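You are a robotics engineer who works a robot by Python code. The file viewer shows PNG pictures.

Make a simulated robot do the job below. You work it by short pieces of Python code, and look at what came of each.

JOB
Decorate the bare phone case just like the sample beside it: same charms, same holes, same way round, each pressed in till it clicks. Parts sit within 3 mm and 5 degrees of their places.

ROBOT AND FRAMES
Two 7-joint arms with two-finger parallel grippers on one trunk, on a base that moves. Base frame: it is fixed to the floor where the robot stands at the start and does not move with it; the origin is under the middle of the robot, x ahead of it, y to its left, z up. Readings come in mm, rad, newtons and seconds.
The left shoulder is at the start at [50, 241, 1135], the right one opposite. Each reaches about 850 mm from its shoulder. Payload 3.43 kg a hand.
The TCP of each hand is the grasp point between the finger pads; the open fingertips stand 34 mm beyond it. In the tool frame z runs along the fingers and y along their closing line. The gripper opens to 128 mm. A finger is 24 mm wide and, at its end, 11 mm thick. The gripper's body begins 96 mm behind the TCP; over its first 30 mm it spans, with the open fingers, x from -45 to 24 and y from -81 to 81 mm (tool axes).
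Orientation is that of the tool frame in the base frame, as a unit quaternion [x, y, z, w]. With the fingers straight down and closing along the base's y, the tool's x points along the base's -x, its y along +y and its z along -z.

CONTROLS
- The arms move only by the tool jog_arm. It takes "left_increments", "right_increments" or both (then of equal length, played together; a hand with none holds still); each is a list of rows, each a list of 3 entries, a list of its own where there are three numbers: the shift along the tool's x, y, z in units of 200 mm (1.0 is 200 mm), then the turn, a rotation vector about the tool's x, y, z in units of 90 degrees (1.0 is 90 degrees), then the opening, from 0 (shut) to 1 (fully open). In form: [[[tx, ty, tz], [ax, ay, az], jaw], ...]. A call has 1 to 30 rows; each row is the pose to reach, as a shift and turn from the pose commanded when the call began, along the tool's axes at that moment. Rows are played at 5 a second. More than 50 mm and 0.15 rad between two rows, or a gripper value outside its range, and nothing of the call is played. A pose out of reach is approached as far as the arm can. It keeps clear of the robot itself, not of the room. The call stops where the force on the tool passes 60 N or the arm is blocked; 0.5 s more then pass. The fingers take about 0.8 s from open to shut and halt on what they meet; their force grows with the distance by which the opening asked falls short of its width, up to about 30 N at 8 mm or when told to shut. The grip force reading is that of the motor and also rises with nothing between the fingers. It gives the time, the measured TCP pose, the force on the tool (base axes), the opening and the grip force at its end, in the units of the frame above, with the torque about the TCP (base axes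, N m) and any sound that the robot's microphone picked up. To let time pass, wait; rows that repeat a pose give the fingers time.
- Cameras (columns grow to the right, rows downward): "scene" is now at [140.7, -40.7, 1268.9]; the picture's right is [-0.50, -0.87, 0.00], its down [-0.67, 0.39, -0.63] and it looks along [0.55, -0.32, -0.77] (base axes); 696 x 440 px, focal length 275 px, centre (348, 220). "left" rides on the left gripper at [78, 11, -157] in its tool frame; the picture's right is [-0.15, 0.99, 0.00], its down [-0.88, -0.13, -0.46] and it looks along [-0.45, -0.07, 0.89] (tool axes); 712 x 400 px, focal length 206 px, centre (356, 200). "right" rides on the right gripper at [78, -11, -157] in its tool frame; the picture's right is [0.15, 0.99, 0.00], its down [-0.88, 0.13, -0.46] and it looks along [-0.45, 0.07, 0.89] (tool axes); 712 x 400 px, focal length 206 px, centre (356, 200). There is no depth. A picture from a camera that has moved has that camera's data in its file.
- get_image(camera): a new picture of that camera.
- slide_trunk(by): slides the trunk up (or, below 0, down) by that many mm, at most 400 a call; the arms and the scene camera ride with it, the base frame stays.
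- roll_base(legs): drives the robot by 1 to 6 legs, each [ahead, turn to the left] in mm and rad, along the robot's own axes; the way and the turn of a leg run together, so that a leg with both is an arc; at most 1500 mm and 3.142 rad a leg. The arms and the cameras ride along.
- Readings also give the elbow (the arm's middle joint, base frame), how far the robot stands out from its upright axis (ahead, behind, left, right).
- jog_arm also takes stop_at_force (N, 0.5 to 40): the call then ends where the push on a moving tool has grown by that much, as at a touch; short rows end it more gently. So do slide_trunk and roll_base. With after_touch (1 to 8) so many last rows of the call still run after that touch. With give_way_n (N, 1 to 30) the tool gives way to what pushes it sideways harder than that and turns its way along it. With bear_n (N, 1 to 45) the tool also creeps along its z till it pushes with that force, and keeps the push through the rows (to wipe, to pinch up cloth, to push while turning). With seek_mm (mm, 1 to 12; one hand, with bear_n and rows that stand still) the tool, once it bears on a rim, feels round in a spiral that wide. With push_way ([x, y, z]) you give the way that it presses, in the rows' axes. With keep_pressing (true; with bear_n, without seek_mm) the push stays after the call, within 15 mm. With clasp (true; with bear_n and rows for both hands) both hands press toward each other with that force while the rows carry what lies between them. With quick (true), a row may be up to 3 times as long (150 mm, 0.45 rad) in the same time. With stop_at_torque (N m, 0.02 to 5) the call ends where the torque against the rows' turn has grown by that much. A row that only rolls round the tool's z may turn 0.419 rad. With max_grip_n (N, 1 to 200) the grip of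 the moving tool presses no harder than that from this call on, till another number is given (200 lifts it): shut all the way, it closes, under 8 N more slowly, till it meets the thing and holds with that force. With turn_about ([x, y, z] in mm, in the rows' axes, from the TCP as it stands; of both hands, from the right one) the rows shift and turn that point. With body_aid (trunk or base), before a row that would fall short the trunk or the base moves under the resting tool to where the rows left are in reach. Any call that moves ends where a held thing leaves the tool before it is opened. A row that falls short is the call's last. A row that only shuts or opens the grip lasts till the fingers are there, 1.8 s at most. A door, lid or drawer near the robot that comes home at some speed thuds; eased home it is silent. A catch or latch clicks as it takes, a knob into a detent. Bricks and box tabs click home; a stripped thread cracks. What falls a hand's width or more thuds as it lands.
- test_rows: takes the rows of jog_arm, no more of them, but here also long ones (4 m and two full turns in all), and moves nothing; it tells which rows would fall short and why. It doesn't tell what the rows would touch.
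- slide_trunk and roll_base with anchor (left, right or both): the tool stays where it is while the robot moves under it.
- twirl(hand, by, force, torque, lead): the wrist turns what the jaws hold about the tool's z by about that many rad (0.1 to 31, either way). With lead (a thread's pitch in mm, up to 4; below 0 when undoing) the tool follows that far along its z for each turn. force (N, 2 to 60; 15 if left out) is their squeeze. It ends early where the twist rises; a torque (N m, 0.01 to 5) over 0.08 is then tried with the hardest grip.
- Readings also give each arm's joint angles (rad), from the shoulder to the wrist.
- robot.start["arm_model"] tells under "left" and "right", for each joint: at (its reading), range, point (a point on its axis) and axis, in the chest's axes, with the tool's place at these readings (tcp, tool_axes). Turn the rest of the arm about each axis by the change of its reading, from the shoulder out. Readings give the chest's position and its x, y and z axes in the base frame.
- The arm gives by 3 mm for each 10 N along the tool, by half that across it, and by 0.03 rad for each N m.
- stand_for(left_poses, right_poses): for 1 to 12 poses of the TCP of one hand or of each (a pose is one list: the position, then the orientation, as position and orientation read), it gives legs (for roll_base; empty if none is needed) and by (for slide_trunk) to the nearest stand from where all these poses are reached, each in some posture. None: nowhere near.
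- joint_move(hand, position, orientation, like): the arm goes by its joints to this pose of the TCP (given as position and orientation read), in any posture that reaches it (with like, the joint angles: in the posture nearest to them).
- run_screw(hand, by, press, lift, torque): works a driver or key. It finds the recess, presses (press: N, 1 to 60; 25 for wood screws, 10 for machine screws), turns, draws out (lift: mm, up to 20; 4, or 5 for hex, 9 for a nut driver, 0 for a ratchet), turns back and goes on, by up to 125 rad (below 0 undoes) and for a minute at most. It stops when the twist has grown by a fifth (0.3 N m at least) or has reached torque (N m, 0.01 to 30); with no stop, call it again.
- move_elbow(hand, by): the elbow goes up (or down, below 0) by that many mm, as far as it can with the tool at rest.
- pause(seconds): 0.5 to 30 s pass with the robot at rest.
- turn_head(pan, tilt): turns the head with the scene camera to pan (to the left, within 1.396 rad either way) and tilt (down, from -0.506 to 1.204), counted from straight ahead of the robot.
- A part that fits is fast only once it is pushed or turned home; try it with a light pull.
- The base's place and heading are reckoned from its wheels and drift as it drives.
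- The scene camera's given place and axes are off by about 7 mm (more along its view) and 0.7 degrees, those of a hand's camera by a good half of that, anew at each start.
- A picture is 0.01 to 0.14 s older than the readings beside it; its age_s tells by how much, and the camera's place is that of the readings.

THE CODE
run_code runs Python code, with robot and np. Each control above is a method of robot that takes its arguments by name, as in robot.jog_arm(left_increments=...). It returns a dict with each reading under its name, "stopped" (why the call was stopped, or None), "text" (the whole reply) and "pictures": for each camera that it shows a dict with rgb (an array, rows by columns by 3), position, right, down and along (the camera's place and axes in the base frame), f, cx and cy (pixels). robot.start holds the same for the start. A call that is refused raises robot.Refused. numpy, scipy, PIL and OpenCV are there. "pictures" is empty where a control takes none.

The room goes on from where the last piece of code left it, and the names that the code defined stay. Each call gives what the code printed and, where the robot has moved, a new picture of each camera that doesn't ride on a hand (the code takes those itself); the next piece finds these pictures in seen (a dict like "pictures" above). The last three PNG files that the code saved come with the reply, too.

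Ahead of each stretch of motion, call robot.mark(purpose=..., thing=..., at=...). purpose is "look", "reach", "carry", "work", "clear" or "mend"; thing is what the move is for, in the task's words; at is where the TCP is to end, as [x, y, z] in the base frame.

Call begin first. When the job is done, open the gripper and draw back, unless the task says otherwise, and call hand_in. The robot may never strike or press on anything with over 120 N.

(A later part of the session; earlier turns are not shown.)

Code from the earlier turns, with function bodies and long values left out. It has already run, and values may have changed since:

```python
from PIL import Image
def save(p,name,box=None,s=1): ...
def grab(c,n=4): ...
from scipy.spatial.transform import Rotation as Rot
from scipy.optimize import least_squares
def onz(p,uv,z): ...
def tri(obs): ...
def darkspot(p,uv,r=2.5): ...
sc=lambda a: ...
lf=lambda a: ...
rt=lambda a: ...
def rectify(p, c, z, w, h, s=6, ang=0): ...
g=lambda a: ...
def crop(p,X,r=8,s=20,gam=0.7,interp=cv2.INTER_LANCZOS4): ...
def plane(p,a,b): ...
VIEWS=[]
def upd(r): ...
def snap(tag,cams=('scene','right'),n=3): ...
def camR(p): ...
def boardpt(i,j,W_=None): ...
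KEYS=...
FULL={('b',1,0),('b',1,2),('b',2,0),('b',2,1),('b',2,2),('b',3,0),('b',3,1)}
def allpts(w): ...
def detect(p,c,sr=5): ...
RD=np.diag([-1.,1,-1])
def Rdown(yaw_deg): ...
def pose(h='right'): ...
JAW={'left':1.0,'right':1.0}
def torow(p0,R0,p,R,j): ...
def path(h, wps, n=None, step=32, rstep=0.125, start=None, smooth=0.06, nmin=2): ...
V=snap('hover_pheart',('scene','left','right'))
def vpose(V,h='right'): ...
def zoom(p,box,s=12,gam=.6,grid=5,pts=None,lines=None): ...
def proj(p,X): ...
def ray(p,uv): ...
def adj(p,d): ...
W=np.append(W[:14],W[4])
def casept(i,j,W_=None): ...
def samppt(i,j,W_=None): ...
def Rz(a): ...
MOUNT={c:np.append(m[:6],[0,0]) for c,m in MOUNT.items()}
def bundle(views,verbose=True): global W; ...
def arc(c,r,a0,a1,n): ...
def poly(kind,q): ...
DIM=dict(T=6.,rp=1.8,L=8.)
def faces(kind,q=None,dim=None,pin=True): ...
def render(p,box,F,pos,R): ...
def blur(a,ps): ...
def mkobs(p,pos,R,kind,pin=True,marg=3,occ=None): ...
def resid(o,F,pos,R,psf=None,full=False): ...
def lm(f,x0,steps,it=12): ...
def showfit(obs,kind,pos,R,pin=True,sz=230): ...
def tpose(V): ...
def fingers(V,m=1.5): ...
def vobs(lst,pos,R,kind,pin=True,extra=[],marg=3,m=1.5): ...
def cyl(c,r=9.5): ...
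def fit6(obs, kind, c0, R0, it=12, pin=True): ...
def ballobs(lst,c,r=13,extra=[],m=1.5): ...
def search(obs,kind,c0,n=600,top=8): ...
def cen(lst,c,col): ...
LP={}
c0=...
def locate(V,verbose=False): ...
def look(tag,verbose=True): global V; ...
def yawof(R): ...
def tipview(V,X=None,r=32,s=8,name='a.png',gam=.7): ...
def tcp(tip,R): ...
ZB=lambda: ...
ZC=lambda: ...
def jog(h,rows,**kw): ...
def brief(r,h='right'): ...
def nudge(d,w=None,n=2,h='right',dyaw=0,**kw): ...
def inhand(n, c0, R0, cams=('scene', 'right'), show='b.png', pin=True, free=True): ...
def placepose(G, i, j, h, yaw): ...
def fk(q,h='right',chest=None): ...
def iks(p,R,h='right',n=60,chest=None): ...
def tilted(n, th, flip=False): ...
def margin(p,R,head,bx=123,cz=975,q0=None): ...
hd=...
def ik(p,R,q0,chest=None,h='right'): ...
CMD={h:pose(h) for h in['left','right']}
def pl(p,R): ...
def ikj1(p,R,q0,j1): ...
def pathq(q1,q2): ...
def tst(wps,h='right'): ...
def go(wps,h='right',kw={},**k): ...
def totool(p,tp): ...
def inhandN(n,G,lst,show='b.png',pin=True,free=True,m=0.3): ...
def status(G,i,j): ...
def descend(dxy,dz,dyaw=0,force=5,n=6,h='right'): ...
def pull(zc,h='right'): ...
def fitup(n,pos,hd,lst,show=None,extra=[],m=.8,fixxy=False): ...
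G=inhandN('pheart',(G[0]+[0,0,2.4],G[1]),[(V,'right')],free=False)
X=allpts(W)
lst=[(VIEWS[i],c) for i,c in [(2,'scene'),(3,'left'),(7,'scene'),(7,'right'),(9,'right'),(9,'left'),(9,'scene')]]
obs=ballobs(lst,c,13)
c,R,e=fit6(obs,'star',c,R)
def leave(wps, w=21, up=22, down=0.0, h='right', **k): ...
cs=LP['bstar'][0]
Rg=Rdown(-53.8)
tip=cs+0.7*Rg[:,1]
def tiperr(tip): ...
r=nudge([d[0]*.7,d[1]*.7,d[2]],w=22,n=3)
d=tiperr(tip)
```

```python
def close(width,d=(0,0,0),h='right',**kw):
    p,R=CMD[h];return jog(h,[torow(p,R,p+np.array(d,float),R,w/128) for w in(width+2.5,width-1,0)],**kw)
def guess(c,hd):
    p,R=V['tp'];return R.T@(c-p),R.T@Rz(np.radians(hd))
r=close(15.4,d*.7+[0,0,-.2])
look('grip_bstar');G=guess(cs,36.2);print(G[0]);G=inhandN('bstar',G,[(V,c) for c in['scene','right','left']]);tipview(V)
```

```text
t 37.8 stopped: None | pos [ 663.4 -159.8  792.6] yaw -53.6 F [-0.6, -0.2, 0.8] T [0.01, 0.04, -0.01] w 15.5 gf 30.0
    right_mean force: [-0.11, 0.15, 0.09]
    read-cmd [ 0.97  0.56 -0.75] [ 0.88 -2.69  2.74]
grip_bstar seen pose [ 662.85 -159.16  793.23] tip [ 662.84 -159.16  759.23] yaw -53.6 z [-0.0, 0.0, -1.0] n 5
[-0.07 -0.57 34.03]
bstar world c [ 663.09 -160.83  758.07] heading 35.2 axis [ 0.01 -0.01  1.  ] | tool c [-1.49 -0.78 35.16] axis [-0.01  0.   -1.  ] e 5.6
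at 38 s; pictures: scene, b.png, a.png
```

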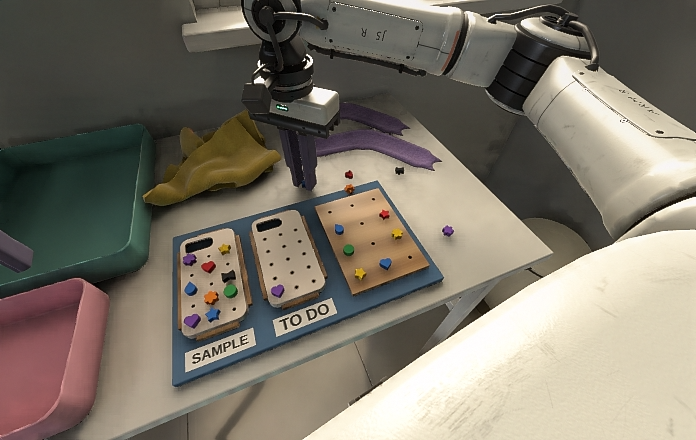

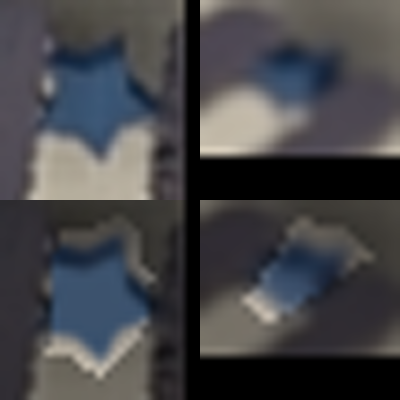

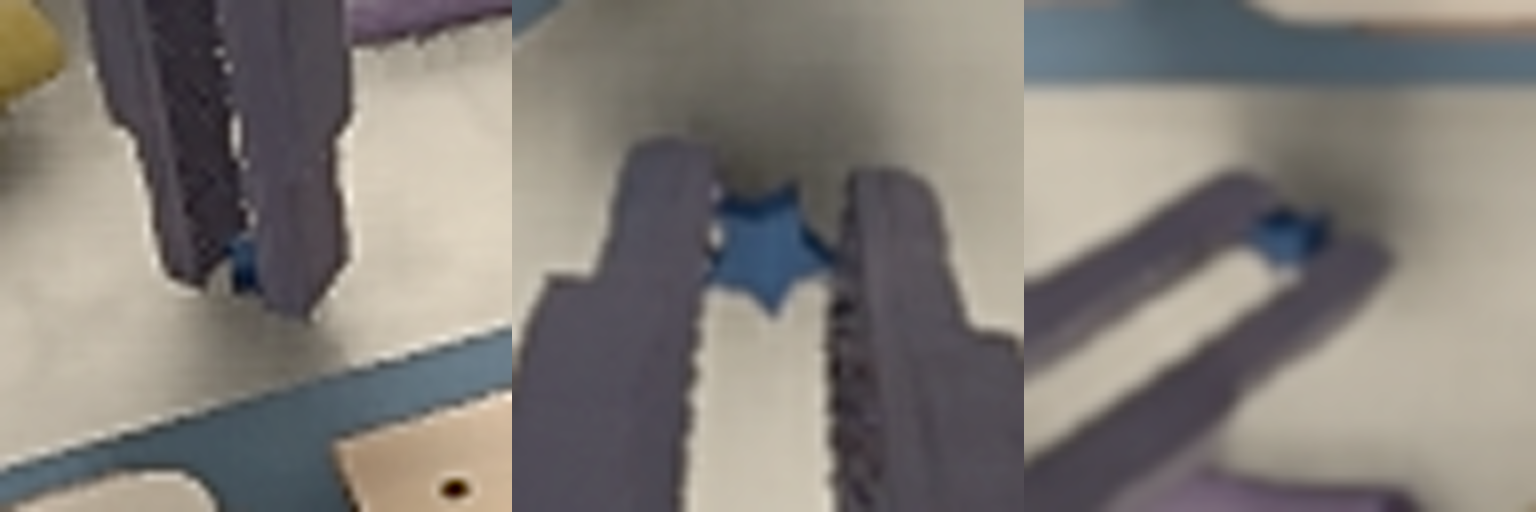

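```python
FULL.add(('c',4,0));FULL.discard(('b',2,1))
CO=np.zeros(3)
def casept(i,j,W_=None,co=None):
    w=W if W_ is None else W_;co=CO if co is None else co
    return w[:3]+[co[0],co[1],0]+Rz(np.radians(w[3]+co[2]))@np.array([(2-i)*w[4],(1-j)*w[14],0])
def recase(views):
    global CO
    it=[(U,c) for U in views for c in['scene','right','left'] if len(U['det_'+c])>=4]
    def f(x):
        out=[x[:3]/[1,1,1]]
        for n,(U,c) in enumerate(it):
            d=x[3+6*n:9+6*n];p=adj(adj(U[c],MOUNT[c]),d);X=np.array([casept(*KEYS[k][1:],co=x[:3]) if KEYS[k][0]=='c' else X0[k] for k in U['det_'+c]])
            out+=[((proj(p,X)-np.array(list(U['det_'+c].values())))/.08).ravel(),d/[.5,.5,.5,1.5,1.5,1.5]]
        return np.concatenate(out)
    X0=allpts(W);CO=least_squares(f,np.r_[CO,np.concatenate([U['d_'+c] for U,c in it])],loss='soft_l1',f_scale=2).x[:3];print('case offset',CO)
    for U in views: locate(U);U['tp']=tpose(U)
recase(VIEWS[-3:])
fitup('pheart',casept(4,0),-8.5,[(U,c) for U in VIEWS[-2:] for c in['scene','left']]);fitup('pheart',samppt(4,0),-8.5,[(U,c) for U in VIEWS[-2:] for c in['scene','left']])
G=inhandN('bstar',guess(cs,36.2),[(V,'right')],free=False,show=None)
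def carry(n,G,i,j,yaw,h=9,zc=826):
    p0,R0=CMD['right'];pt,Rt=placepose(G,i,j,h,yaw)
    robot.mark(purpose='carry',thing=NAME[n],at=(pt-[0,0,h]).tolist())
    return go([(np.r_[p0[:2],zc],R0),(np.r_[pt[:2],max(zc,pt[2])+7],Rt),(pt,Rt)],step=28)
NAME=dict(pfl='purple flower charm',bow='black bow charm',bstar='blue star charm',ofl='orange flower charm',rheart='red heart charm',pheart='purple heart charm',ystar='yellow star charm',green='green round charm',drop='blue drop charm')
r=carry('bstar',G,4,1,W[3]-90)
look('over_hole');recase(VIEWS[-2:]);G=inhandN('bstar',G,[(V,'right')],free=False);e,h=status(G,4,1);tipview(V)
```

```text
case offset [-0.22 -0.25  0.1 ]
pheart offset [-0.03 -0.01  0.82] heading -6.9 (err 1.6) e 7.0 4
pheart offset [-0.02 -0.17  0.79] heading -8.2 (err 0.3) e 8.5 4
bstar world c [ 662.7  -160.44  759.24] heading 34.1 axis [0. 0. 1.] | tool c [-0.89 -0.83 33.86] axis [ 0.  0. -1.] e 5.9
t 40.4 stopped: None | pos [475.5 -62.7 815.5] yaw -98.4 F [-0.1, -0.3, -0.2] T [0.01, -0.03, 0.0] w 15.5 gf 30.1
    read-cmd [ 0.01 -1.19 -2.64] [-0.   -0.    0.63]
over_hole seen pose [476.53 -62.16 816.62] tip [476.54 -61.97 782.62] yaw -98.4 z [0.0, 0.006, -1.0] n 17
case offset [-0.25 -0.23  0.11]
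bstar world c [475.66 -62.24 782.89] heading -10.7 axis [-0.   -0.01  1.  ] | tool c [-0.4  -0.82 33.7 ] axis [ 0.  0. -1.] e 8.8
underside err [1.16 0.05] h 7.62 pin tip err [1.16 0.09] heading err -2.3
at 40 s; pictures: scene, b.png, a.png
```

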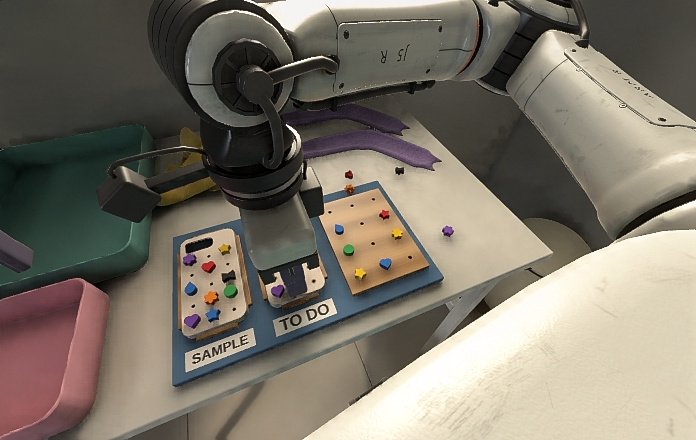

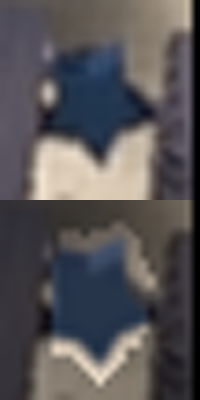

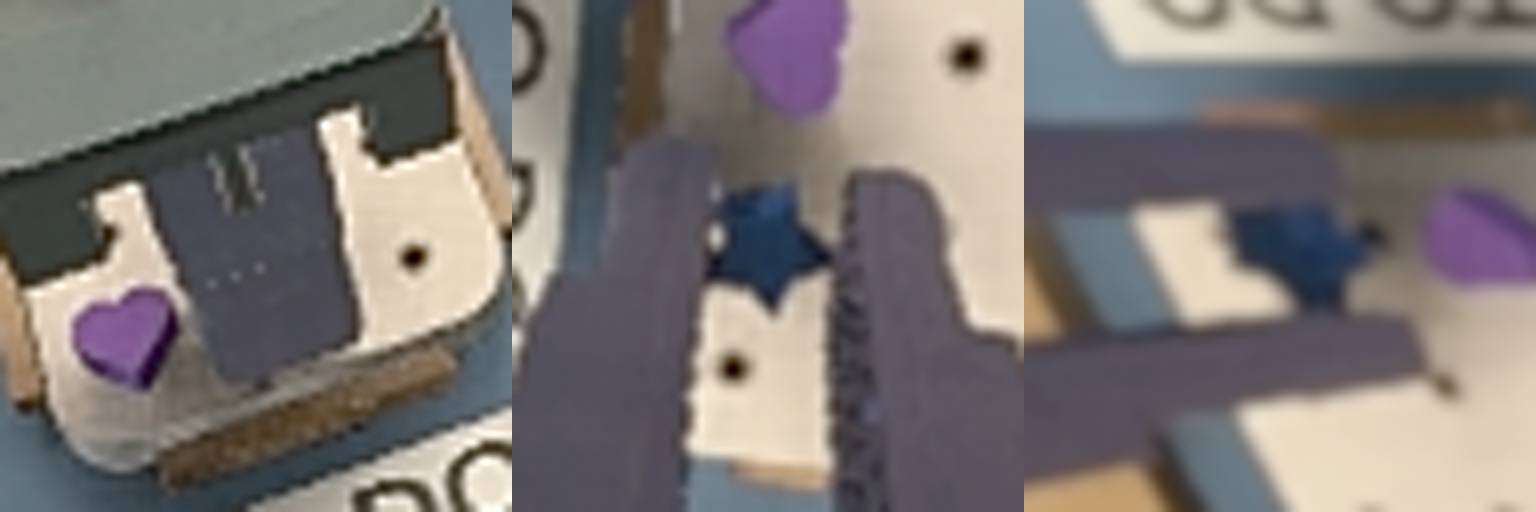

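```python
def insert(n,G,i,j,e,h,dyaw=0,k=.9):
    r=descend(-e*k,h-1.2,dyaw,force=5,n=4)
    look('in_'+n);e,h=status(G,i,j)
    if h>3: print('NOT IN');return r
    robot.mark(purpose='work',thing=NAME[n],at=(V['tp'][0]-[0,0,h]).tolist())
    r=descend(-e*.5,h+5.5,force=22,n=5)
    look('pressed_'+n);status(G,i,j);inhandN(n,G,[(V,'right')],free=False);return r
r=insert('bstar',G,4,1,e,h,1.0);tipview(V)
```

```text
t 41.6 stopped: None | pos [474.1 -61.3 809.5] yaw -97.2 F [0.7, -0.4, -1.3] T [0.0, 0.03, 0.01] w 15.5 gf 29.6
    read-cmd [-0.34  0.29 -2.22] [3.01 2.64 4.44]
in_bstar seen pose [475.16 -61.2  810.63] tip [475.03 -60.98 776.63] yaw -97.3 z [-0.004, 0.006, -1.0] n 17
underside err [-0.35  1.02] h 1.66 pin tip err [-0.37  1.05] heading err -1.2
t 42.9 stopped: None | pos [476.  -61.4 808.6] yaw -97.4 F [-1.8, -1.7, 13.4] T [-0.06, 0.02, 0.01] w 15.5 gf 29.9
    heard: snap
    read-cmd [1.37 0.71 4.04] [ 4.14 -1.69  1.62]
pressed_bstar seen pose [475.38 -61.43 809.09] tip [475.33 -61.2  775.1 ] yaw -97.3 z [-0.001, 0.007, -1.0] n 17
underside err [-0.04  0.8 ] h 0.12 pin tip err [-0.04  0.84] heading err -1.2
bstar world c [474.59 -61.85 775.09] heading -10.3 axis [ 0.   -0.01  1.  ] | tool c [-0.74 -0.66 34.  ] axis [ 0.  0. -1.] e 5.7
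at 43 s; pictures: scene, b.png, a.png
```

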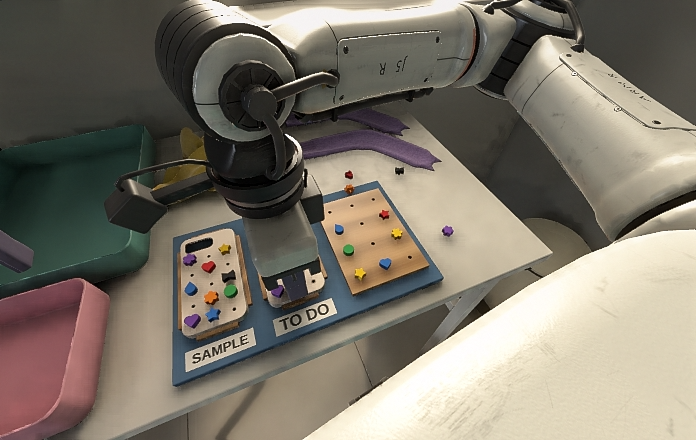

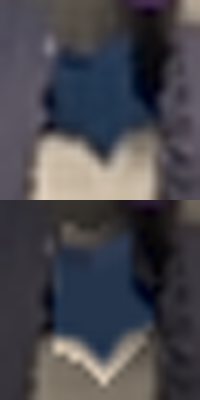

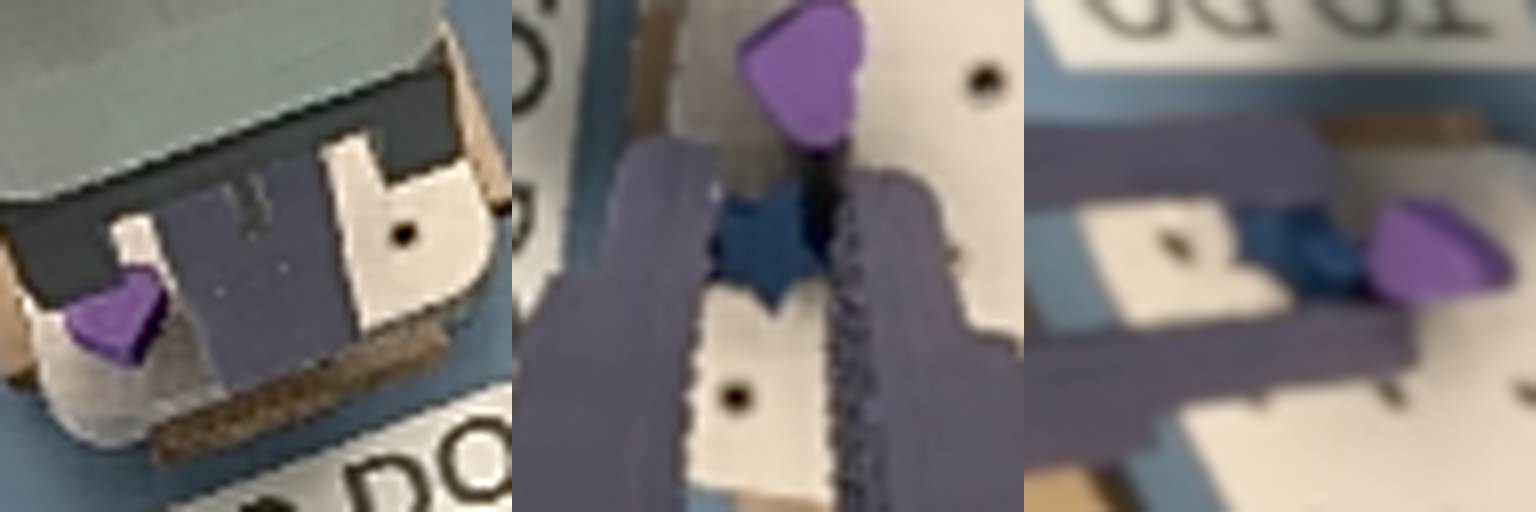

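```python
def caselift(U,i,j):
    # height of the case at hole i,j from the holes in view (rigid 6-dof fit)
    X0=allpts(W);c0=casept(i,j);it=[(c,detect(U['c_'+c],c,3)) for c in['scene','right','left']];it=[a for a in it if len(a[1])>=4]
    def f(x):
        out=[x[:6]/[2,2,3,30,30,30]];Rc=Rot.from_rotvec(x[3:6]*1e-3).as_matrix()
        for n,(c,det) in enumerate(it):
            d=x[6+6*n:12+6*n];p=adj(adj(U[c],MOUNT[c]),d);X=np.array([c0+x[:3]+Rc@(X0[k]-c0) if KEYS[k][0]=='c' else X0[k] for k in det])
            out+=[((proj(p,X)-np.array(list(det.values())))/.08).ravel(),d/[.5,.5,.5,1.5,1.5,1.5]]
        return np.concatenate(out)
    return least_squares(f,np.r_[np.zeros(6),np.concatenate([U['d_'+c] for c,_ in it])],loss='soft_l1',f_scale=2).x[:6]
def trypull(i,j,off):
    # off: commanded minus seen height in free air
    a=caselift(V,i,j);z0=V['tp'][0][2];p,R=CMD['right'];q=np.array([p[0],p[1],z0+off+1.1])
    jog('right',[torow(p,R,p+(q-p)*f,R,JAW['right']) for f in(.5,.85,1)])
    look('pull',False);b=caselift(V,i,j);print('hand rose %.2f, case rose %.2f'%(V['tp'][0][2]-z0,b[2]-a[2]));FULL.add(('c',i,j));return V['tp'][0][2]-z0,b[2]-a[2]
hz,cz=trypull(4,1,1.0)
assert cz>.5*hz
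Rg=Rdown(7.1);cs=boardpt(1,0)+[0,0,4.55];tip=cs+[0,0,.2]+Rg[:,0]*1.5
robot.mark(purpose='reach',thing=NAME['drop'],at=tcp(tip,Rg).tolist())
r=leave([(tcp(tip+[0,0,26],Rg),Rg,24),(tcp(tip+[0,0,8],Rg),Rg,24)],down=hz,up=18,rstep=.135)
look('over_drop');recase(VIEWS[-1:]);x=fitup('drop',boardpt(1,0),7.1,[(V,'scene'),(V,'right'),(VIEWS[7],'scene'),(VIEWS[7],'right')],'b.png');tipview(V)
fitup('bstar',casept(4,1),-8.5,[(V,c) for c in['scene','left','right']],'c.png',[cyl(casept(4,0))]);d=tiperr(tip)
```

```text
t 43.8 stopped: None | pos [475.1 -61.5 810.4] yaw -97.3 F [0.1, 0.7, -0.7] T [-0.01, -0.03, 0.0] w 15.5 gf 30.2
    read-cmd [ 0.47  0.61 -0.79] [0.18 2.82 3.12]
hand rose 0.64, case rose 2.02
t 48.4 stopped: None | pos [ 530.7 -158.   811.7] yaw 7.5 F [-0.1, -0.3, -0.4] T [0.01, 0.03, 0.01] w 24.3 gf 0.0
    read-cmd [ 0.76  0.47 -1.5 ] [1.87 2.12 6.16]
over_drop seen pose [ 530.03 -158.62  811.81] tip [ 529.94 -158.62  777.81] yaw 7.5 z [-0.003, 0.0, -1.0] n 23
case offset [-0.32 -0.02  0.09]
drop offset [-0.13  0.05  0.83] heading 7.7 (err 16.2) e 7.8 4
bstar offset [-0.08  0.07  0.6 ] heading -8.1 (err 0.4) e 9.7 3
to go [ 0.06  0.04 -6.78] tool [-0.09  0.04  6.78]
at 48 s; pictures: scene, b.png, a.png, c.png
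```

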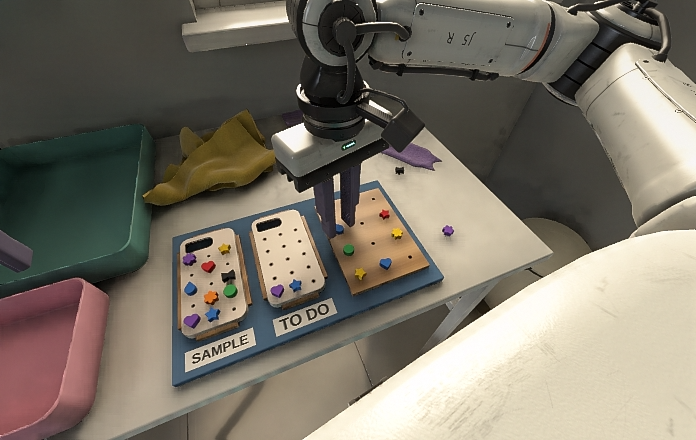

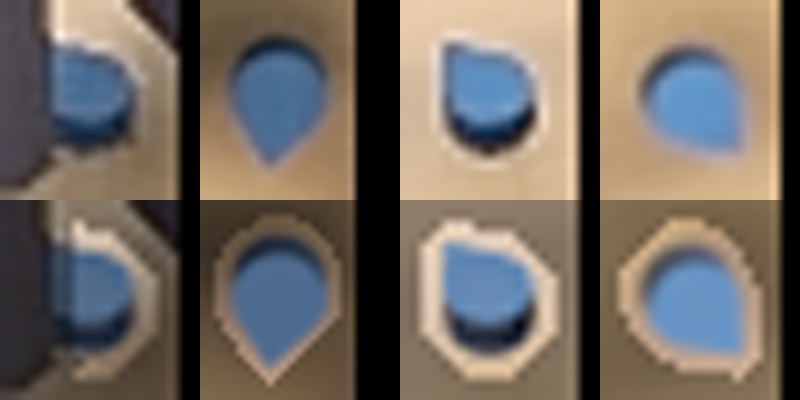

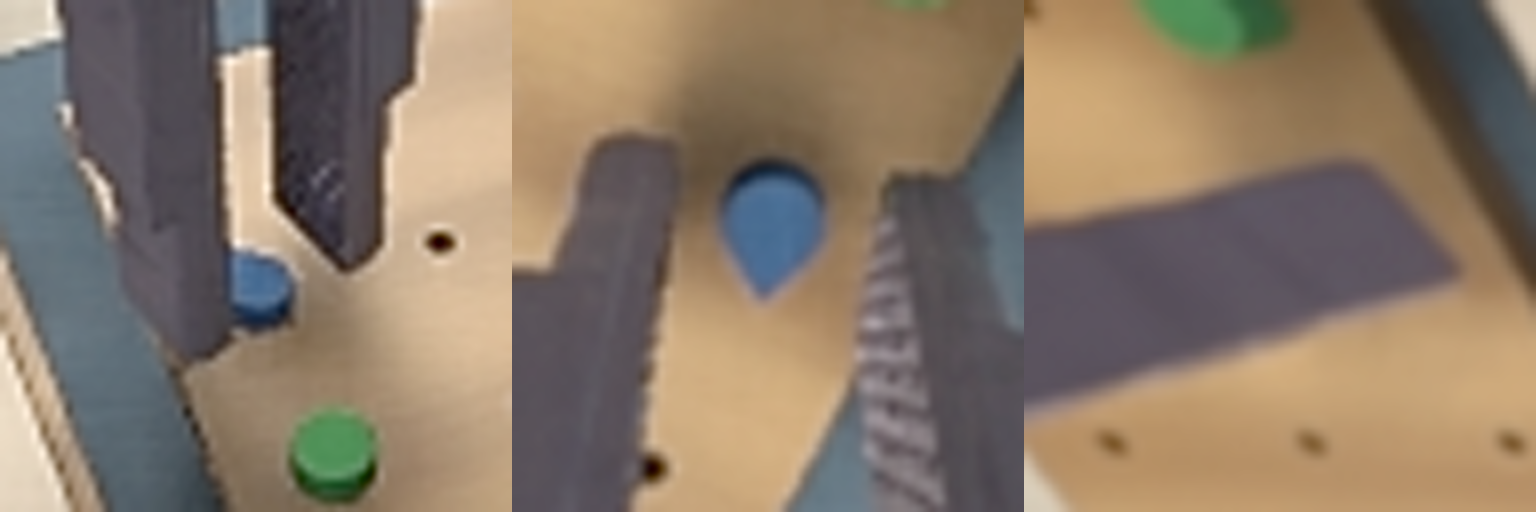

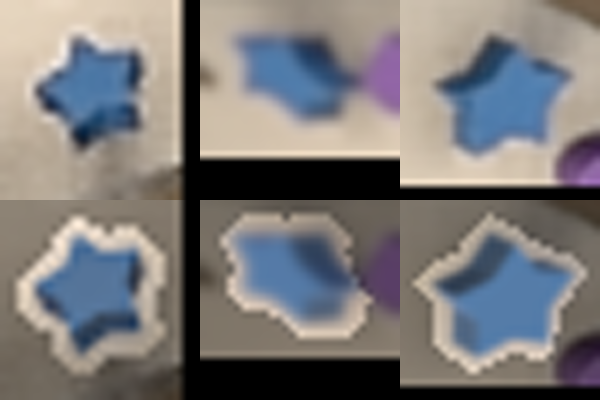

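```python
r=nudge([d[0]*.5,d[1]*.5,d[2]],w=20,n=3)
look('at_drop');d=tiperr(tip)
r=close(12.9,d*.8)
look('grip_drop');G=guess(cs,7.5);print(G[0]);G=inhandN('drop',G,[(V,c) for c in['scene','right']],free=False,show='c.png')
assert 11<r['right_gripper_width']<14.5
def relhead(G): return np.degrees(np.arctan2((RD@G[1])[1,0],(RD@G[1])[0,0]))
r=carry('drop',G,2,0,W[3]-relhead(G));FULL.discard(('b',1,0))
look('over_hole');G=inhandN('drop',G,[(V,'right'),(V,'scene'),(VIEWS[-2],'right'),(VIEWS[-2],'scene')],free=False);e,h=status(G,2,0);tipview(V)
```

```text
t 49.4 stopped: None | pos [ 528.9 -157.   805.8] yaw 7.5 F [-0.2, -0.5, -0.6] T [-0.01, 0.0, 0.02] w 20.2 gf 0.0
    read-cmd [-1.07  1.45 -0.62] [1.87 2.12 6.16]
at_drop seen pose [ 529.48 -158.    805.86] tip [ 529.37 -158.05  771.86] yaw 7.5 z [-0.003, -0.002, -1.0] n 23
to go [ 0.57 -0.42 -0.66] tool [-0.51 -0.49  0.66]
t 50.9 stopped: None | pos [ 529.7 -159.2  804.4] yaw 7.3 F [-0.3, -0.2, 0.2] T [-0.01, 0.04, 0.0] w 12.2 gf 28.8
    right_mean force: [0.14, 0.08, 0.28]
    read-cmd [-0.72 -0.41 -1.5 ] [-0.12  2.    4.16]
grip_drop seen pose [ 530.45 -158.59  804.57] tip [ 530.36 -158.63  770.57] yaw 7.5 z [-0.003, -0.001, -1.0] n 24
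[-1.11  0.2  33.56]
drop world c [ 531.47 -158.37  770.99] heading 3.9 axis [0. 0. 1.] | tool c [-1.13  0.11 33.58] axis [ 0.  0. -1.] e 3.9
t 52.7 stopped: None | pos [523.  -42.7 816.8] yaw -4.7 F [0.6, -0.3, 0.1] T [0.0, 0.0, 0.03] w 12.2 gf 28.4
    read-cmd [-0.27  2.47 -1.06] [-2.08 -1.91  3.81]
over_hole seen pose [522.42 -44.5  817.56] tip [522.38 -44.64 783.56] yaw -4.7 z [-0.001, -0.004, -1.0] n 20
drop world c [523.52 -44.68 784.16] heading -8.4 axis [0. 0. 1.] | tool c [-1.14  0.05 33.4 ] axis [ 0.  0. -1.] e 10.1
underside err [-0.89  0.45] h 8.88 pin tip err [-0.9   0.43] heading err 0.1
at 53 s; pictures: scene, c.png, b.png, a.png
```

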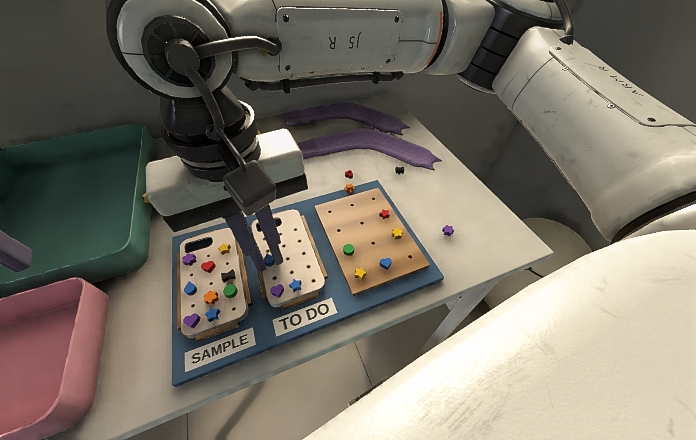

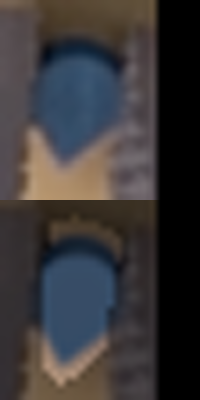

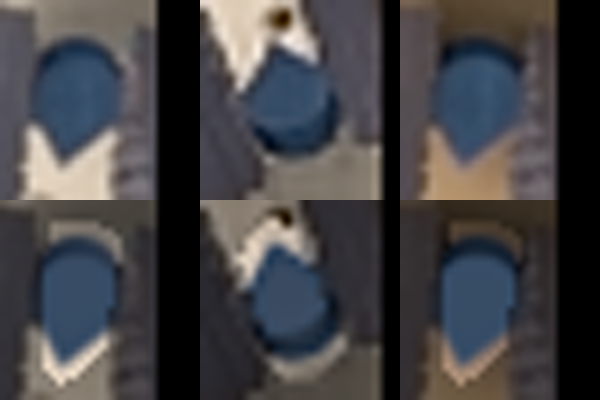

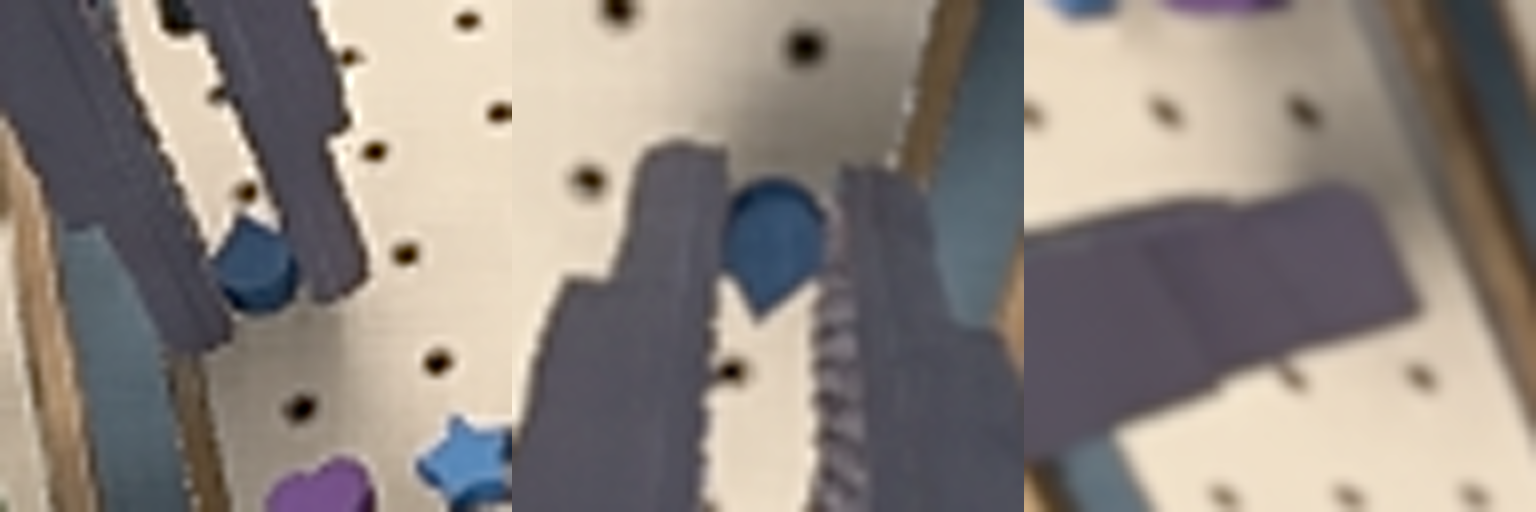

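```python
inhandN('drop',G,[(V,'scene')],free=False,show=None);inhandN('drop',G,[(V,'scene'),(V,'right')],show=None)
r=insert('drop',G,2,0,e,h,0,k=.8);tipview(V)
```

```text
drop world c [523.52 -44.68 784.16] heading -8.4 axis [0. 0. 1.] | tool c [-1.14  0.05 33.4 ] axis [ 0.  0. -1.] e 19.0
drop world c [523.52 -44.68 784.16] heading -8.4 axis [0. 0. 1.] | tool c [-1.14  0.05 33.4 ] axis [ 0.  0. -1.] e 12.4
t 53.8 stopped: None | pos [523.7 -45.  809. ] yaw -4.7 F [0.0, -0.2, -0.1] T [-0.04, 0.02, -0.03] w 12.2 gf 28.6
    read-cmd [-0.28  0.51 -1.17] [-2.    0.09  3.81]
in_drop seen pose [523.4  -44.77 809.83] tip [523.36 -44.84 775.83] yaw -4.6 z [-0.001, -0.002, -1.0] n 21
underside err [0.09 0.26] h 1.15 pin tip err [0.08 0.25] heading err 0.2
t 55.0 stopped: None | pos [523.7 -45.7 808.5] yaw -4.7 F [0.4, -0.8, 13.3] T [-0.05, 0.01, -0.03] w 12.2 gf 28.3
    heard: snap
    read-cmd [-0.24 -0.06  4.97] [-0.09 -2.    3.81]
pressed_drop seen pose [523.37 -45.03 808.34] tip [523.35 -45.1  774.34] yaw -4.7 z [-0.001, -0.002, -1.0] n 21
underside err [ 0.08 -0.  ] h -0.33 pin tip err [ 0.08 -0.01] heading err 0.1
drop world c [524.49 -45.15 774.94] heading -8.4 axis [0. 0. 1.] | tool c [-1.14  0.05 33.4 ] axis [ 0.  0. -1.] e 5.5
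at 55 s; pictures: scene, b.png, a.png
```

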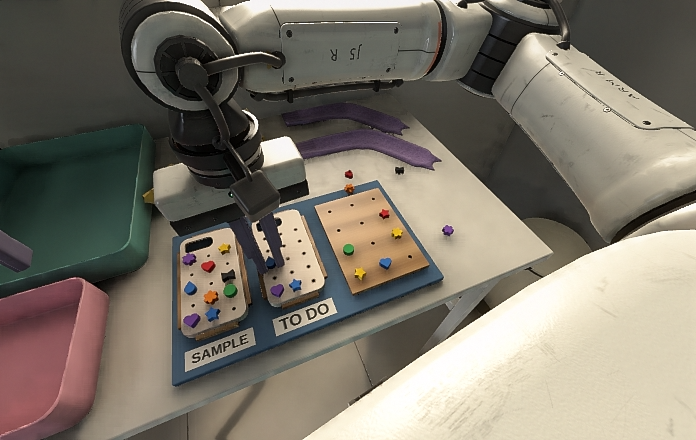

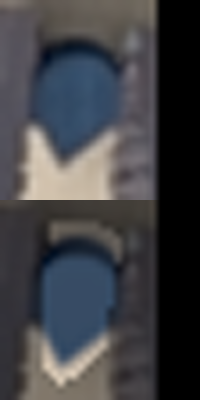

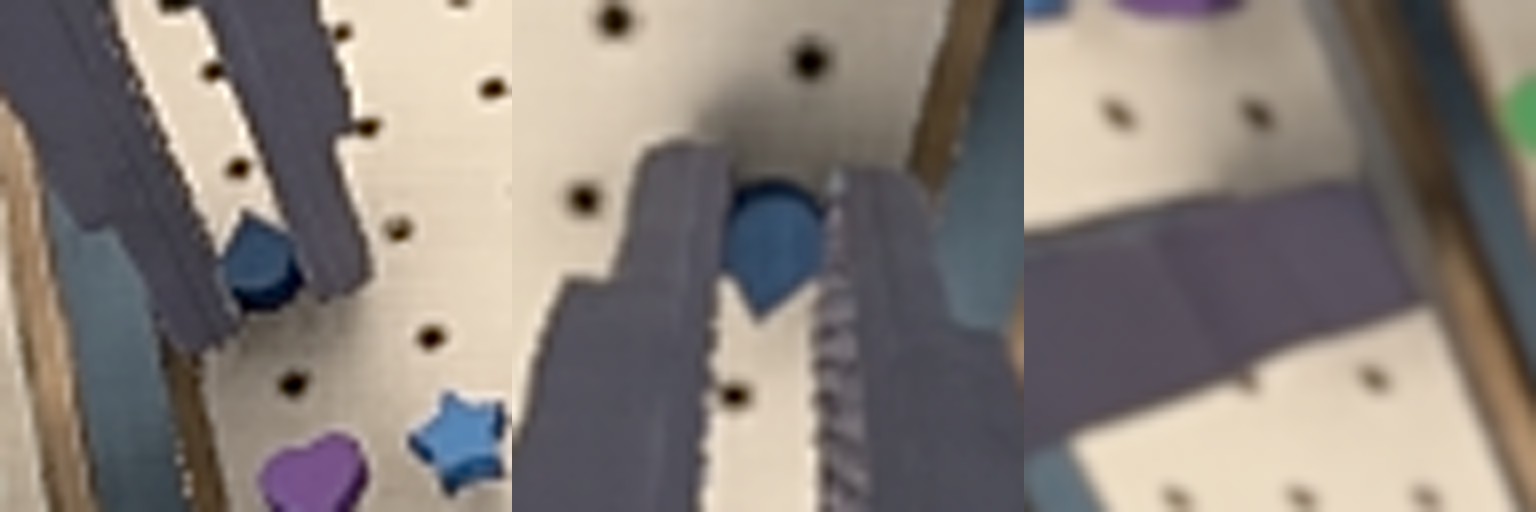

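```python
def lm(f,x0,steps,it=12):
    x=np.array(x0,float);steps=np.array(steps,float);r=f(x);mu=1e-4;I=np.eye(len(x))
    for k in range(it):
        J=np.stack([(f(x+I[i]*steps[i])-f(x-I[i]*steps[i]))/2 for i in range(len(x))],1);H=J.T@J;g=J.T@r;ok=False
        d=-np.linalg.solve(H+mu*np.trace(H)/len(x)*I,g);d/=max(1,np.abs(d).max()/6)
        for s in(1,.5,.2):
            r2=f(x+s*d*steps)
            if r2@r2<1.03*(r@r): x=x+s*d*steps;r=r2;ok=True;break
        if not ok or np.abs(d).max()<.05: break
    return x,np.sqrt((r**2).mean())
FULL.add(('c',2,0))
hz,cz=trypull(2,0,0.4)
assert cz>.5*hz
Rg=Rdown(0.2);cs=boardpt(3,0)+[0,0,4.55];tip=cs+Rg[:,1]*.75
robot.mark(purpose='reach',thing=NAME['ystar'],at=tcp(tip,Rg).tolist())
r=leave([(tcp(tip+[0,0,24],Rg),Rg,25),(tcp(tip+[0,0,8],Rg),Rg,25)],w=19,down=hz,up=20)
look('over_ystar');recase(VIEWS[-1:]);x=fitup('ystar',boardpt(3,0),18.2,[(V,'scene'),(V,'right'),(VIEWS[7],'scene'),(VIEWS[7],'right')],'b.png');tipview(V)
fitup('drop',casept(2,0),-8.5,[(V,c) for c in['scene','left','right']],'c.png');d=tiperr(tip)
```

```text
t 55.9 stopped: None | pos [524.7 -46.1 808.2] yaw -4.7 F [0.3, 0.2, -1.5] T [0.02, -0.02, 0.0] w 12.2 gf 28.5
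    read-cmd [ 0.76 -0.46 -1.64] [-2.    0.09  3.81]
hand rose 0.58, case rose 0.63
t 58.8 stopped: None | pos [ 448.8 -145.3  811.5] yaw 0.2 F [-0.5, 0.3, 0.2] T [-0.02, 0.03, -0.02] w 25.2 gf 0.1
    read-cmd [ 0.46 -0.22 -1.5 ] [ 0.   -2.    0.51]
over_ystar seen pose [ 447.74 -144.91  812.3 ] tip [ 447.86 -144.99  778.3 ] yaw 0.2 z [0.004, -0.002, -1.0] n 8
case offset [-0.35 -0.17  0.04]
ystar offset [-0.24 -0.07  0.98] heading 18.3 (err 26.8) e 10.1 4
drop offset [0.02 0.01 0.76] heading -7.5 (err 1.0) e 7.9 3
to go [ 0.44 -0.01 -7.17] tool [-0.41 -0.    7.17]
at 59 s; pictures: scene, b.png, a.png, c.png
```

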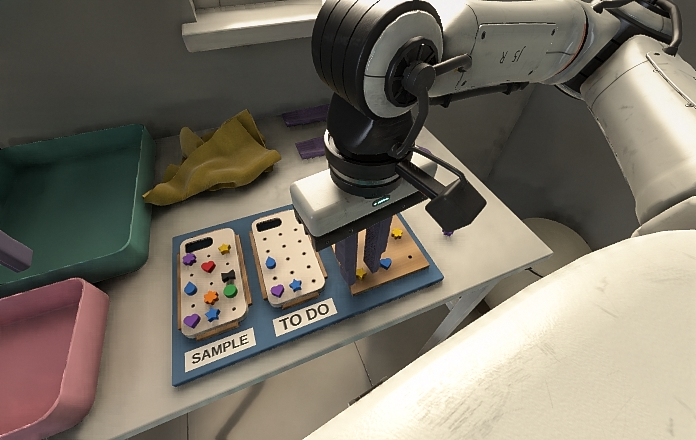

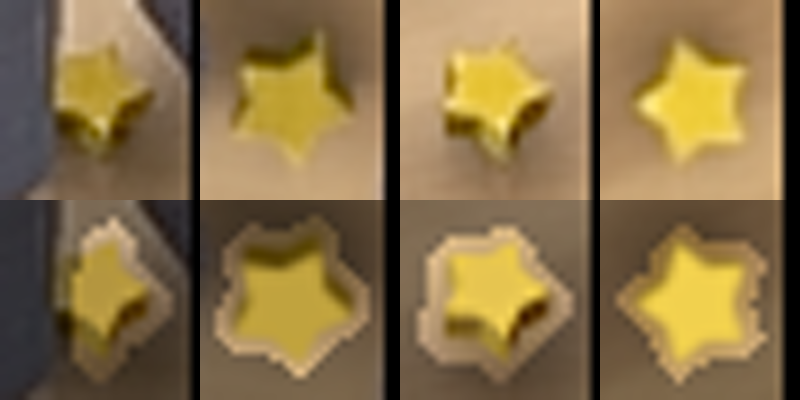

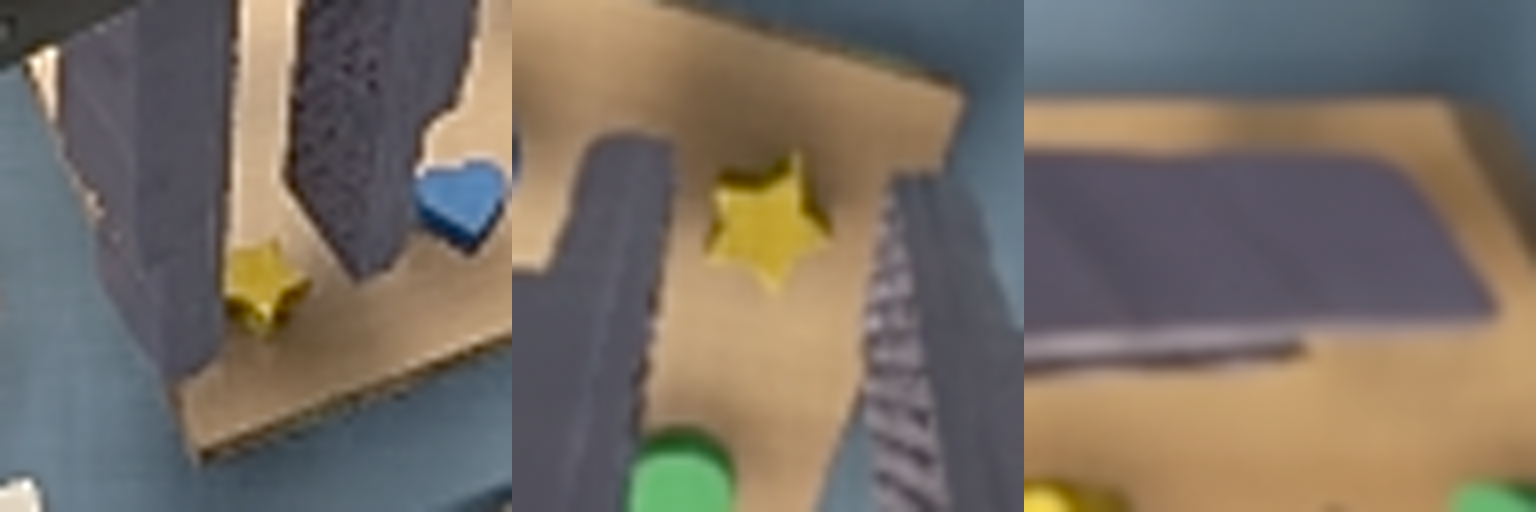

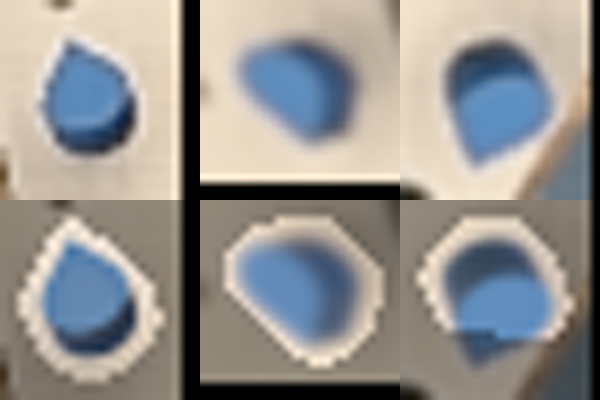

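```python
r=nudge([d[0]*.5,d[1]*.5,d[2]],w=22,n=3)
look('at_ystar');d=tiperr(tip)
r=close(15.4,d*.6)
look('grip_ystar');G=guess(cs,90.2);print(G[0]);G=inhandN('ystar',G,[(V,c) for c in['scene','right']],free=False,show='c.png')
assert 14<r['right_gripper_width']<16.5
r=carry('ystar',G,0,2,W[3]+72-89.7);FULL.discard(('b',3,0))
look('over_hole');G=inhandN('ystar',G,[(V,'right'),(V,'scene'),(VIEWS[-2],'right'),(VIEWS[-2],'scene')],free=False);G=(G[0],G[1]@Rz(np.radians(-72)));e,h=status(G,0,2);tipview(V)
```

```text
t 59.7 stopped: None | pos [ 447.2 -145.   805.5] yaw 0.2 F [0.5, -0.2, -0.3] T [-0.01, 0.0, -0.02] w 22.4 gf 0.1
    read-cmd [-1.36  0.09 -0.34] [ 0.   -2.    0.51]
at_ystar seen pose [ 447.91 -144.88  805.44] tip [ 447.97 -144.94  771.44] yaw 0.3 z [0.002, -0.002, -1.0] n 7
to go [ 0.37 -0.14 -0.44] tool [-0.37 -0.14  0.44]
t 61.4 stopped: None | pos [ 450.  -144.5  805.1] yaw 0.2 F [-0.2, 0.3, 0.3] T [-0.04, -0.01, 0.0] w 15.2 gf 29.9
    right_mean force: [-0.11, -0.16, -0.19]
    read-cmd [ 1.22  0.67 -0.47] [ 0.   -2.    0.51]
grip_ystar seen pose [ 448.97 -145.47  804.97] tip [ 449.01 -145.48  770.97] yaw 0.3 z [0.001, -0.0, -1.0] n 9
[ 0.67 -0.35 33.96]
ystar world c [ 448.24 -145.82  771.56] heading 91.0 axis [-0.  0.  1.] | tool c [ 0.78 -0.34 33.4 ] axis [ 0.  0. -1.] e 8.7
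t 63.4 stopped: None | pos [565.  -97.1 816.8] yaw -25.9 F [0.5, 0.3, 0.0] T [0.0, 0.01, 0.0] w 15.2 gf 29.9
    read-cmd [ 0.32  2.59 -0.88] [ 3.89 -0.91  5.15]
over_hole seen pose [564.53 -98.59 818.26] tip [564.53 -98.45 784.26] yaw -25.8 z [-0.0, 0.004, -1.0] n 24
ystar world c [563.8  -98.88 784.04] heading 63.5 axis [ 0. -0.  1.] | tool c [ 0.46 -0.71 34.21] axis [ 0.  0. -1.] e 10.7
underside err [-0.03  0.8 ] h 8.76 pin tip err [-0.03  0.82] heading err -0.1
at 63 s; pictures: scene, c.png, b.png, a.png
```

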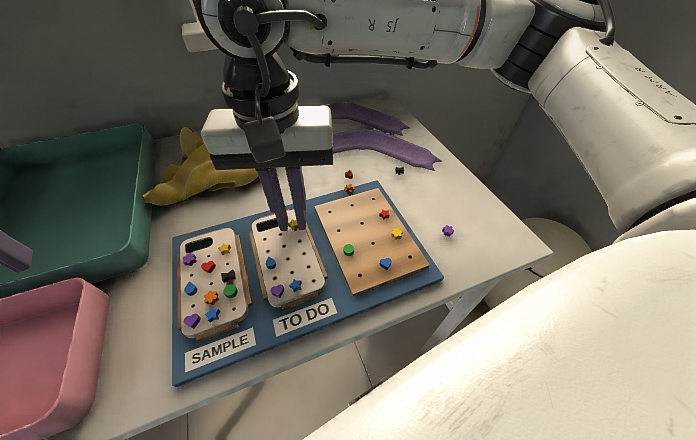

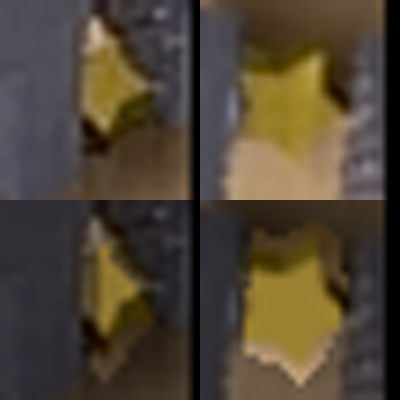

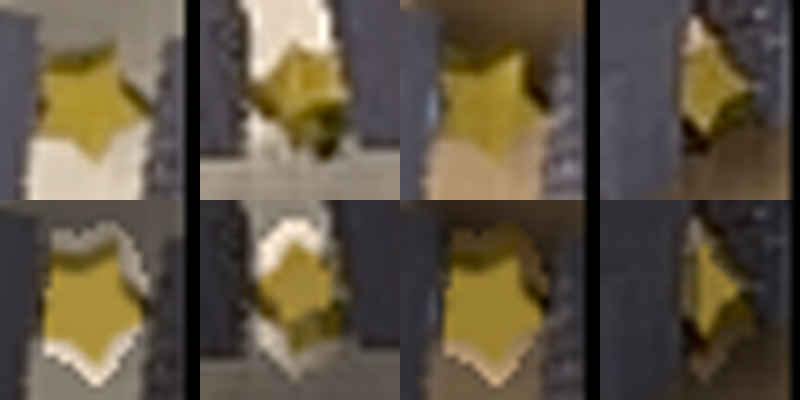

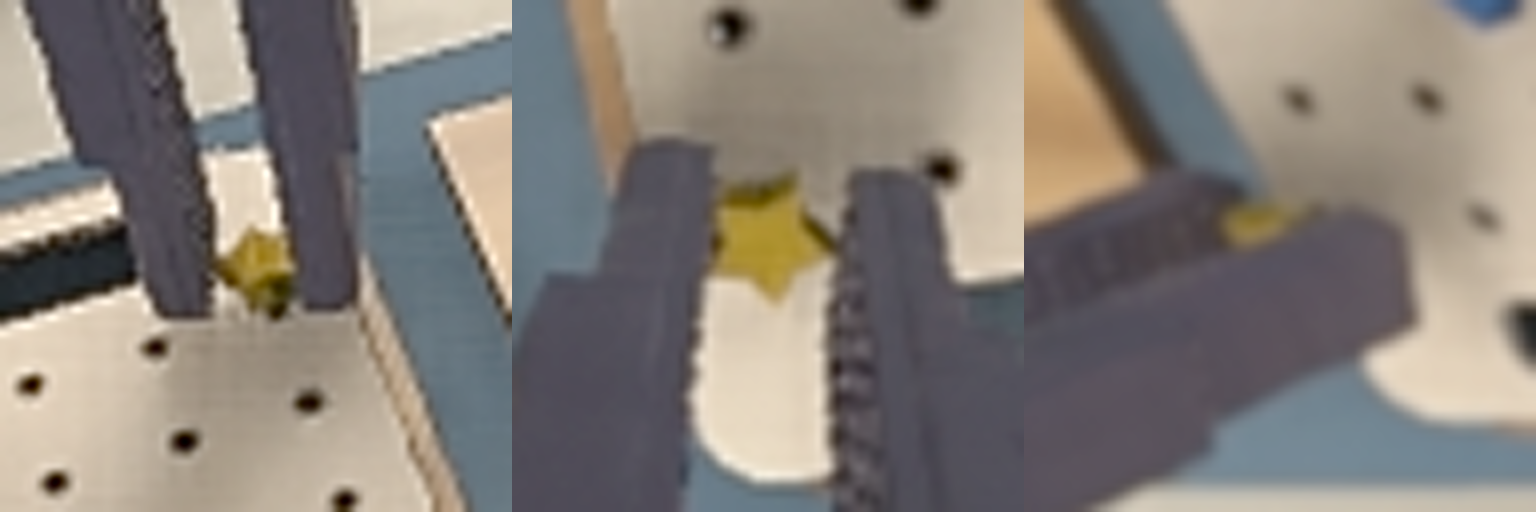

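```python
FULL.add(('c',0,2))
r=insert('ystar',G,0,2,e,h,-.3,k=.8)
assert 'snap' in r['text']
hz,cz=trypull(0,2,0.1)
assert cz>.5*hz
lst=[(VIEWS[i],c) for i,c in [(3,'right'),(4,'right'),(7,'scene'),(7,'right'),(8,'right'),(2,'left')]]
c0=LP['pfl'][0]-[0,0,4.5];x=fitup('pfl',c0,-20.4,lst);cs=c0+x[:3]+[0,0,DIM['T']/2];hd=x[3];print(cs)
Rg=Rdown(hd);tip=cs.copy()
robot.mark(purpose='reach',thing=NAME['pfl'],at=tcp(tip,Rg).tolist())
r=leave([(tcp(tip+[8,14,34],Rg),Rg,26),(tcp(tip+[0,0,9],Rg),Rg,26)],w=21,down=hz,up=22)
print(r['right_joint angles'],r['right_elbow'])
look('over_pfl');recase(VIEWS[-1:]);x=fitup('pfl',c0,hd,[(V,'scene'),(V,'right'),(VIEWS[7],'scene')],'b.png');tipview(V)
fitup('ystar',casept(0,2),-8.5,[(V,c) for c in['scene','left','right']],'c.png');d=tiperr(tip)
```

```text
t 64.7 stopped: None | pos [564.4 -99.8 809.7] yaw -26.4 F [0.5, 0.4, 1.3] T [0.03, 0.02, 0.01] w 15.2 gf 29.7
    read-cmd [-0.3   0.55 -0.41] [ 5.84 -1.37  2.15]
in_ystar seen pose [564.66 -99.66 809.8 ] tip [564.65 -99.51 775.8 ] yaw -26.3 z [-0.0, 0.004, -1.0] n 24
underside err [ 0.09 -0.26] h 0.31 pin tip err [ 0.08 -0.24] heading err -0.5
t 65.9 stopped: None | pos [565.1 -99.  809.3] yaw -26.4 F [0.0, -1.1, 12.3] T [-0.01, 0.05, 0.01] w 15.2 gf 30.1
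    heard: snap
    read-cmd [0.44 1.23 5.  ] [ 5.84 -1.37  2.15]
pressed_ystar seen pose [564.67 -99.49 808.81] tip [564.71 -99.35 774.81] yaw -26.3 z [0.001, 0.004, -1.0] n 24
underside err [ 0.16 -0.1 ] h -0.68 pin tip err [ 0.17 -0.08] heading err -0.6
ystar world c [564.47 -99.71 773.6 ] heading -8.6 axis [-0. -0.  1.] | tool c [ 0.06 -0.44 35.21] axis [ 0.  0. -1.] e 8.8
t 66.9 stopped: None | pos [565.  -99.8 808.1] yaw -26.3 F [0.6, 0.5, -0.4] T [-0.01, -0.06, 0.0] w 15.2 gf 30.3
    read-cmd [ 0.34  0.43 -1.91] [ 3.89 -0.92  2.15]
hand rose 0.67, case rose 0.33
Traceback (most recent call last):
  File "code52", line 6, in <module>
    assert cz>.5*hz
           ^^^^^^^^
AssertionError
at 67 s; pictures: scene, b.png
```

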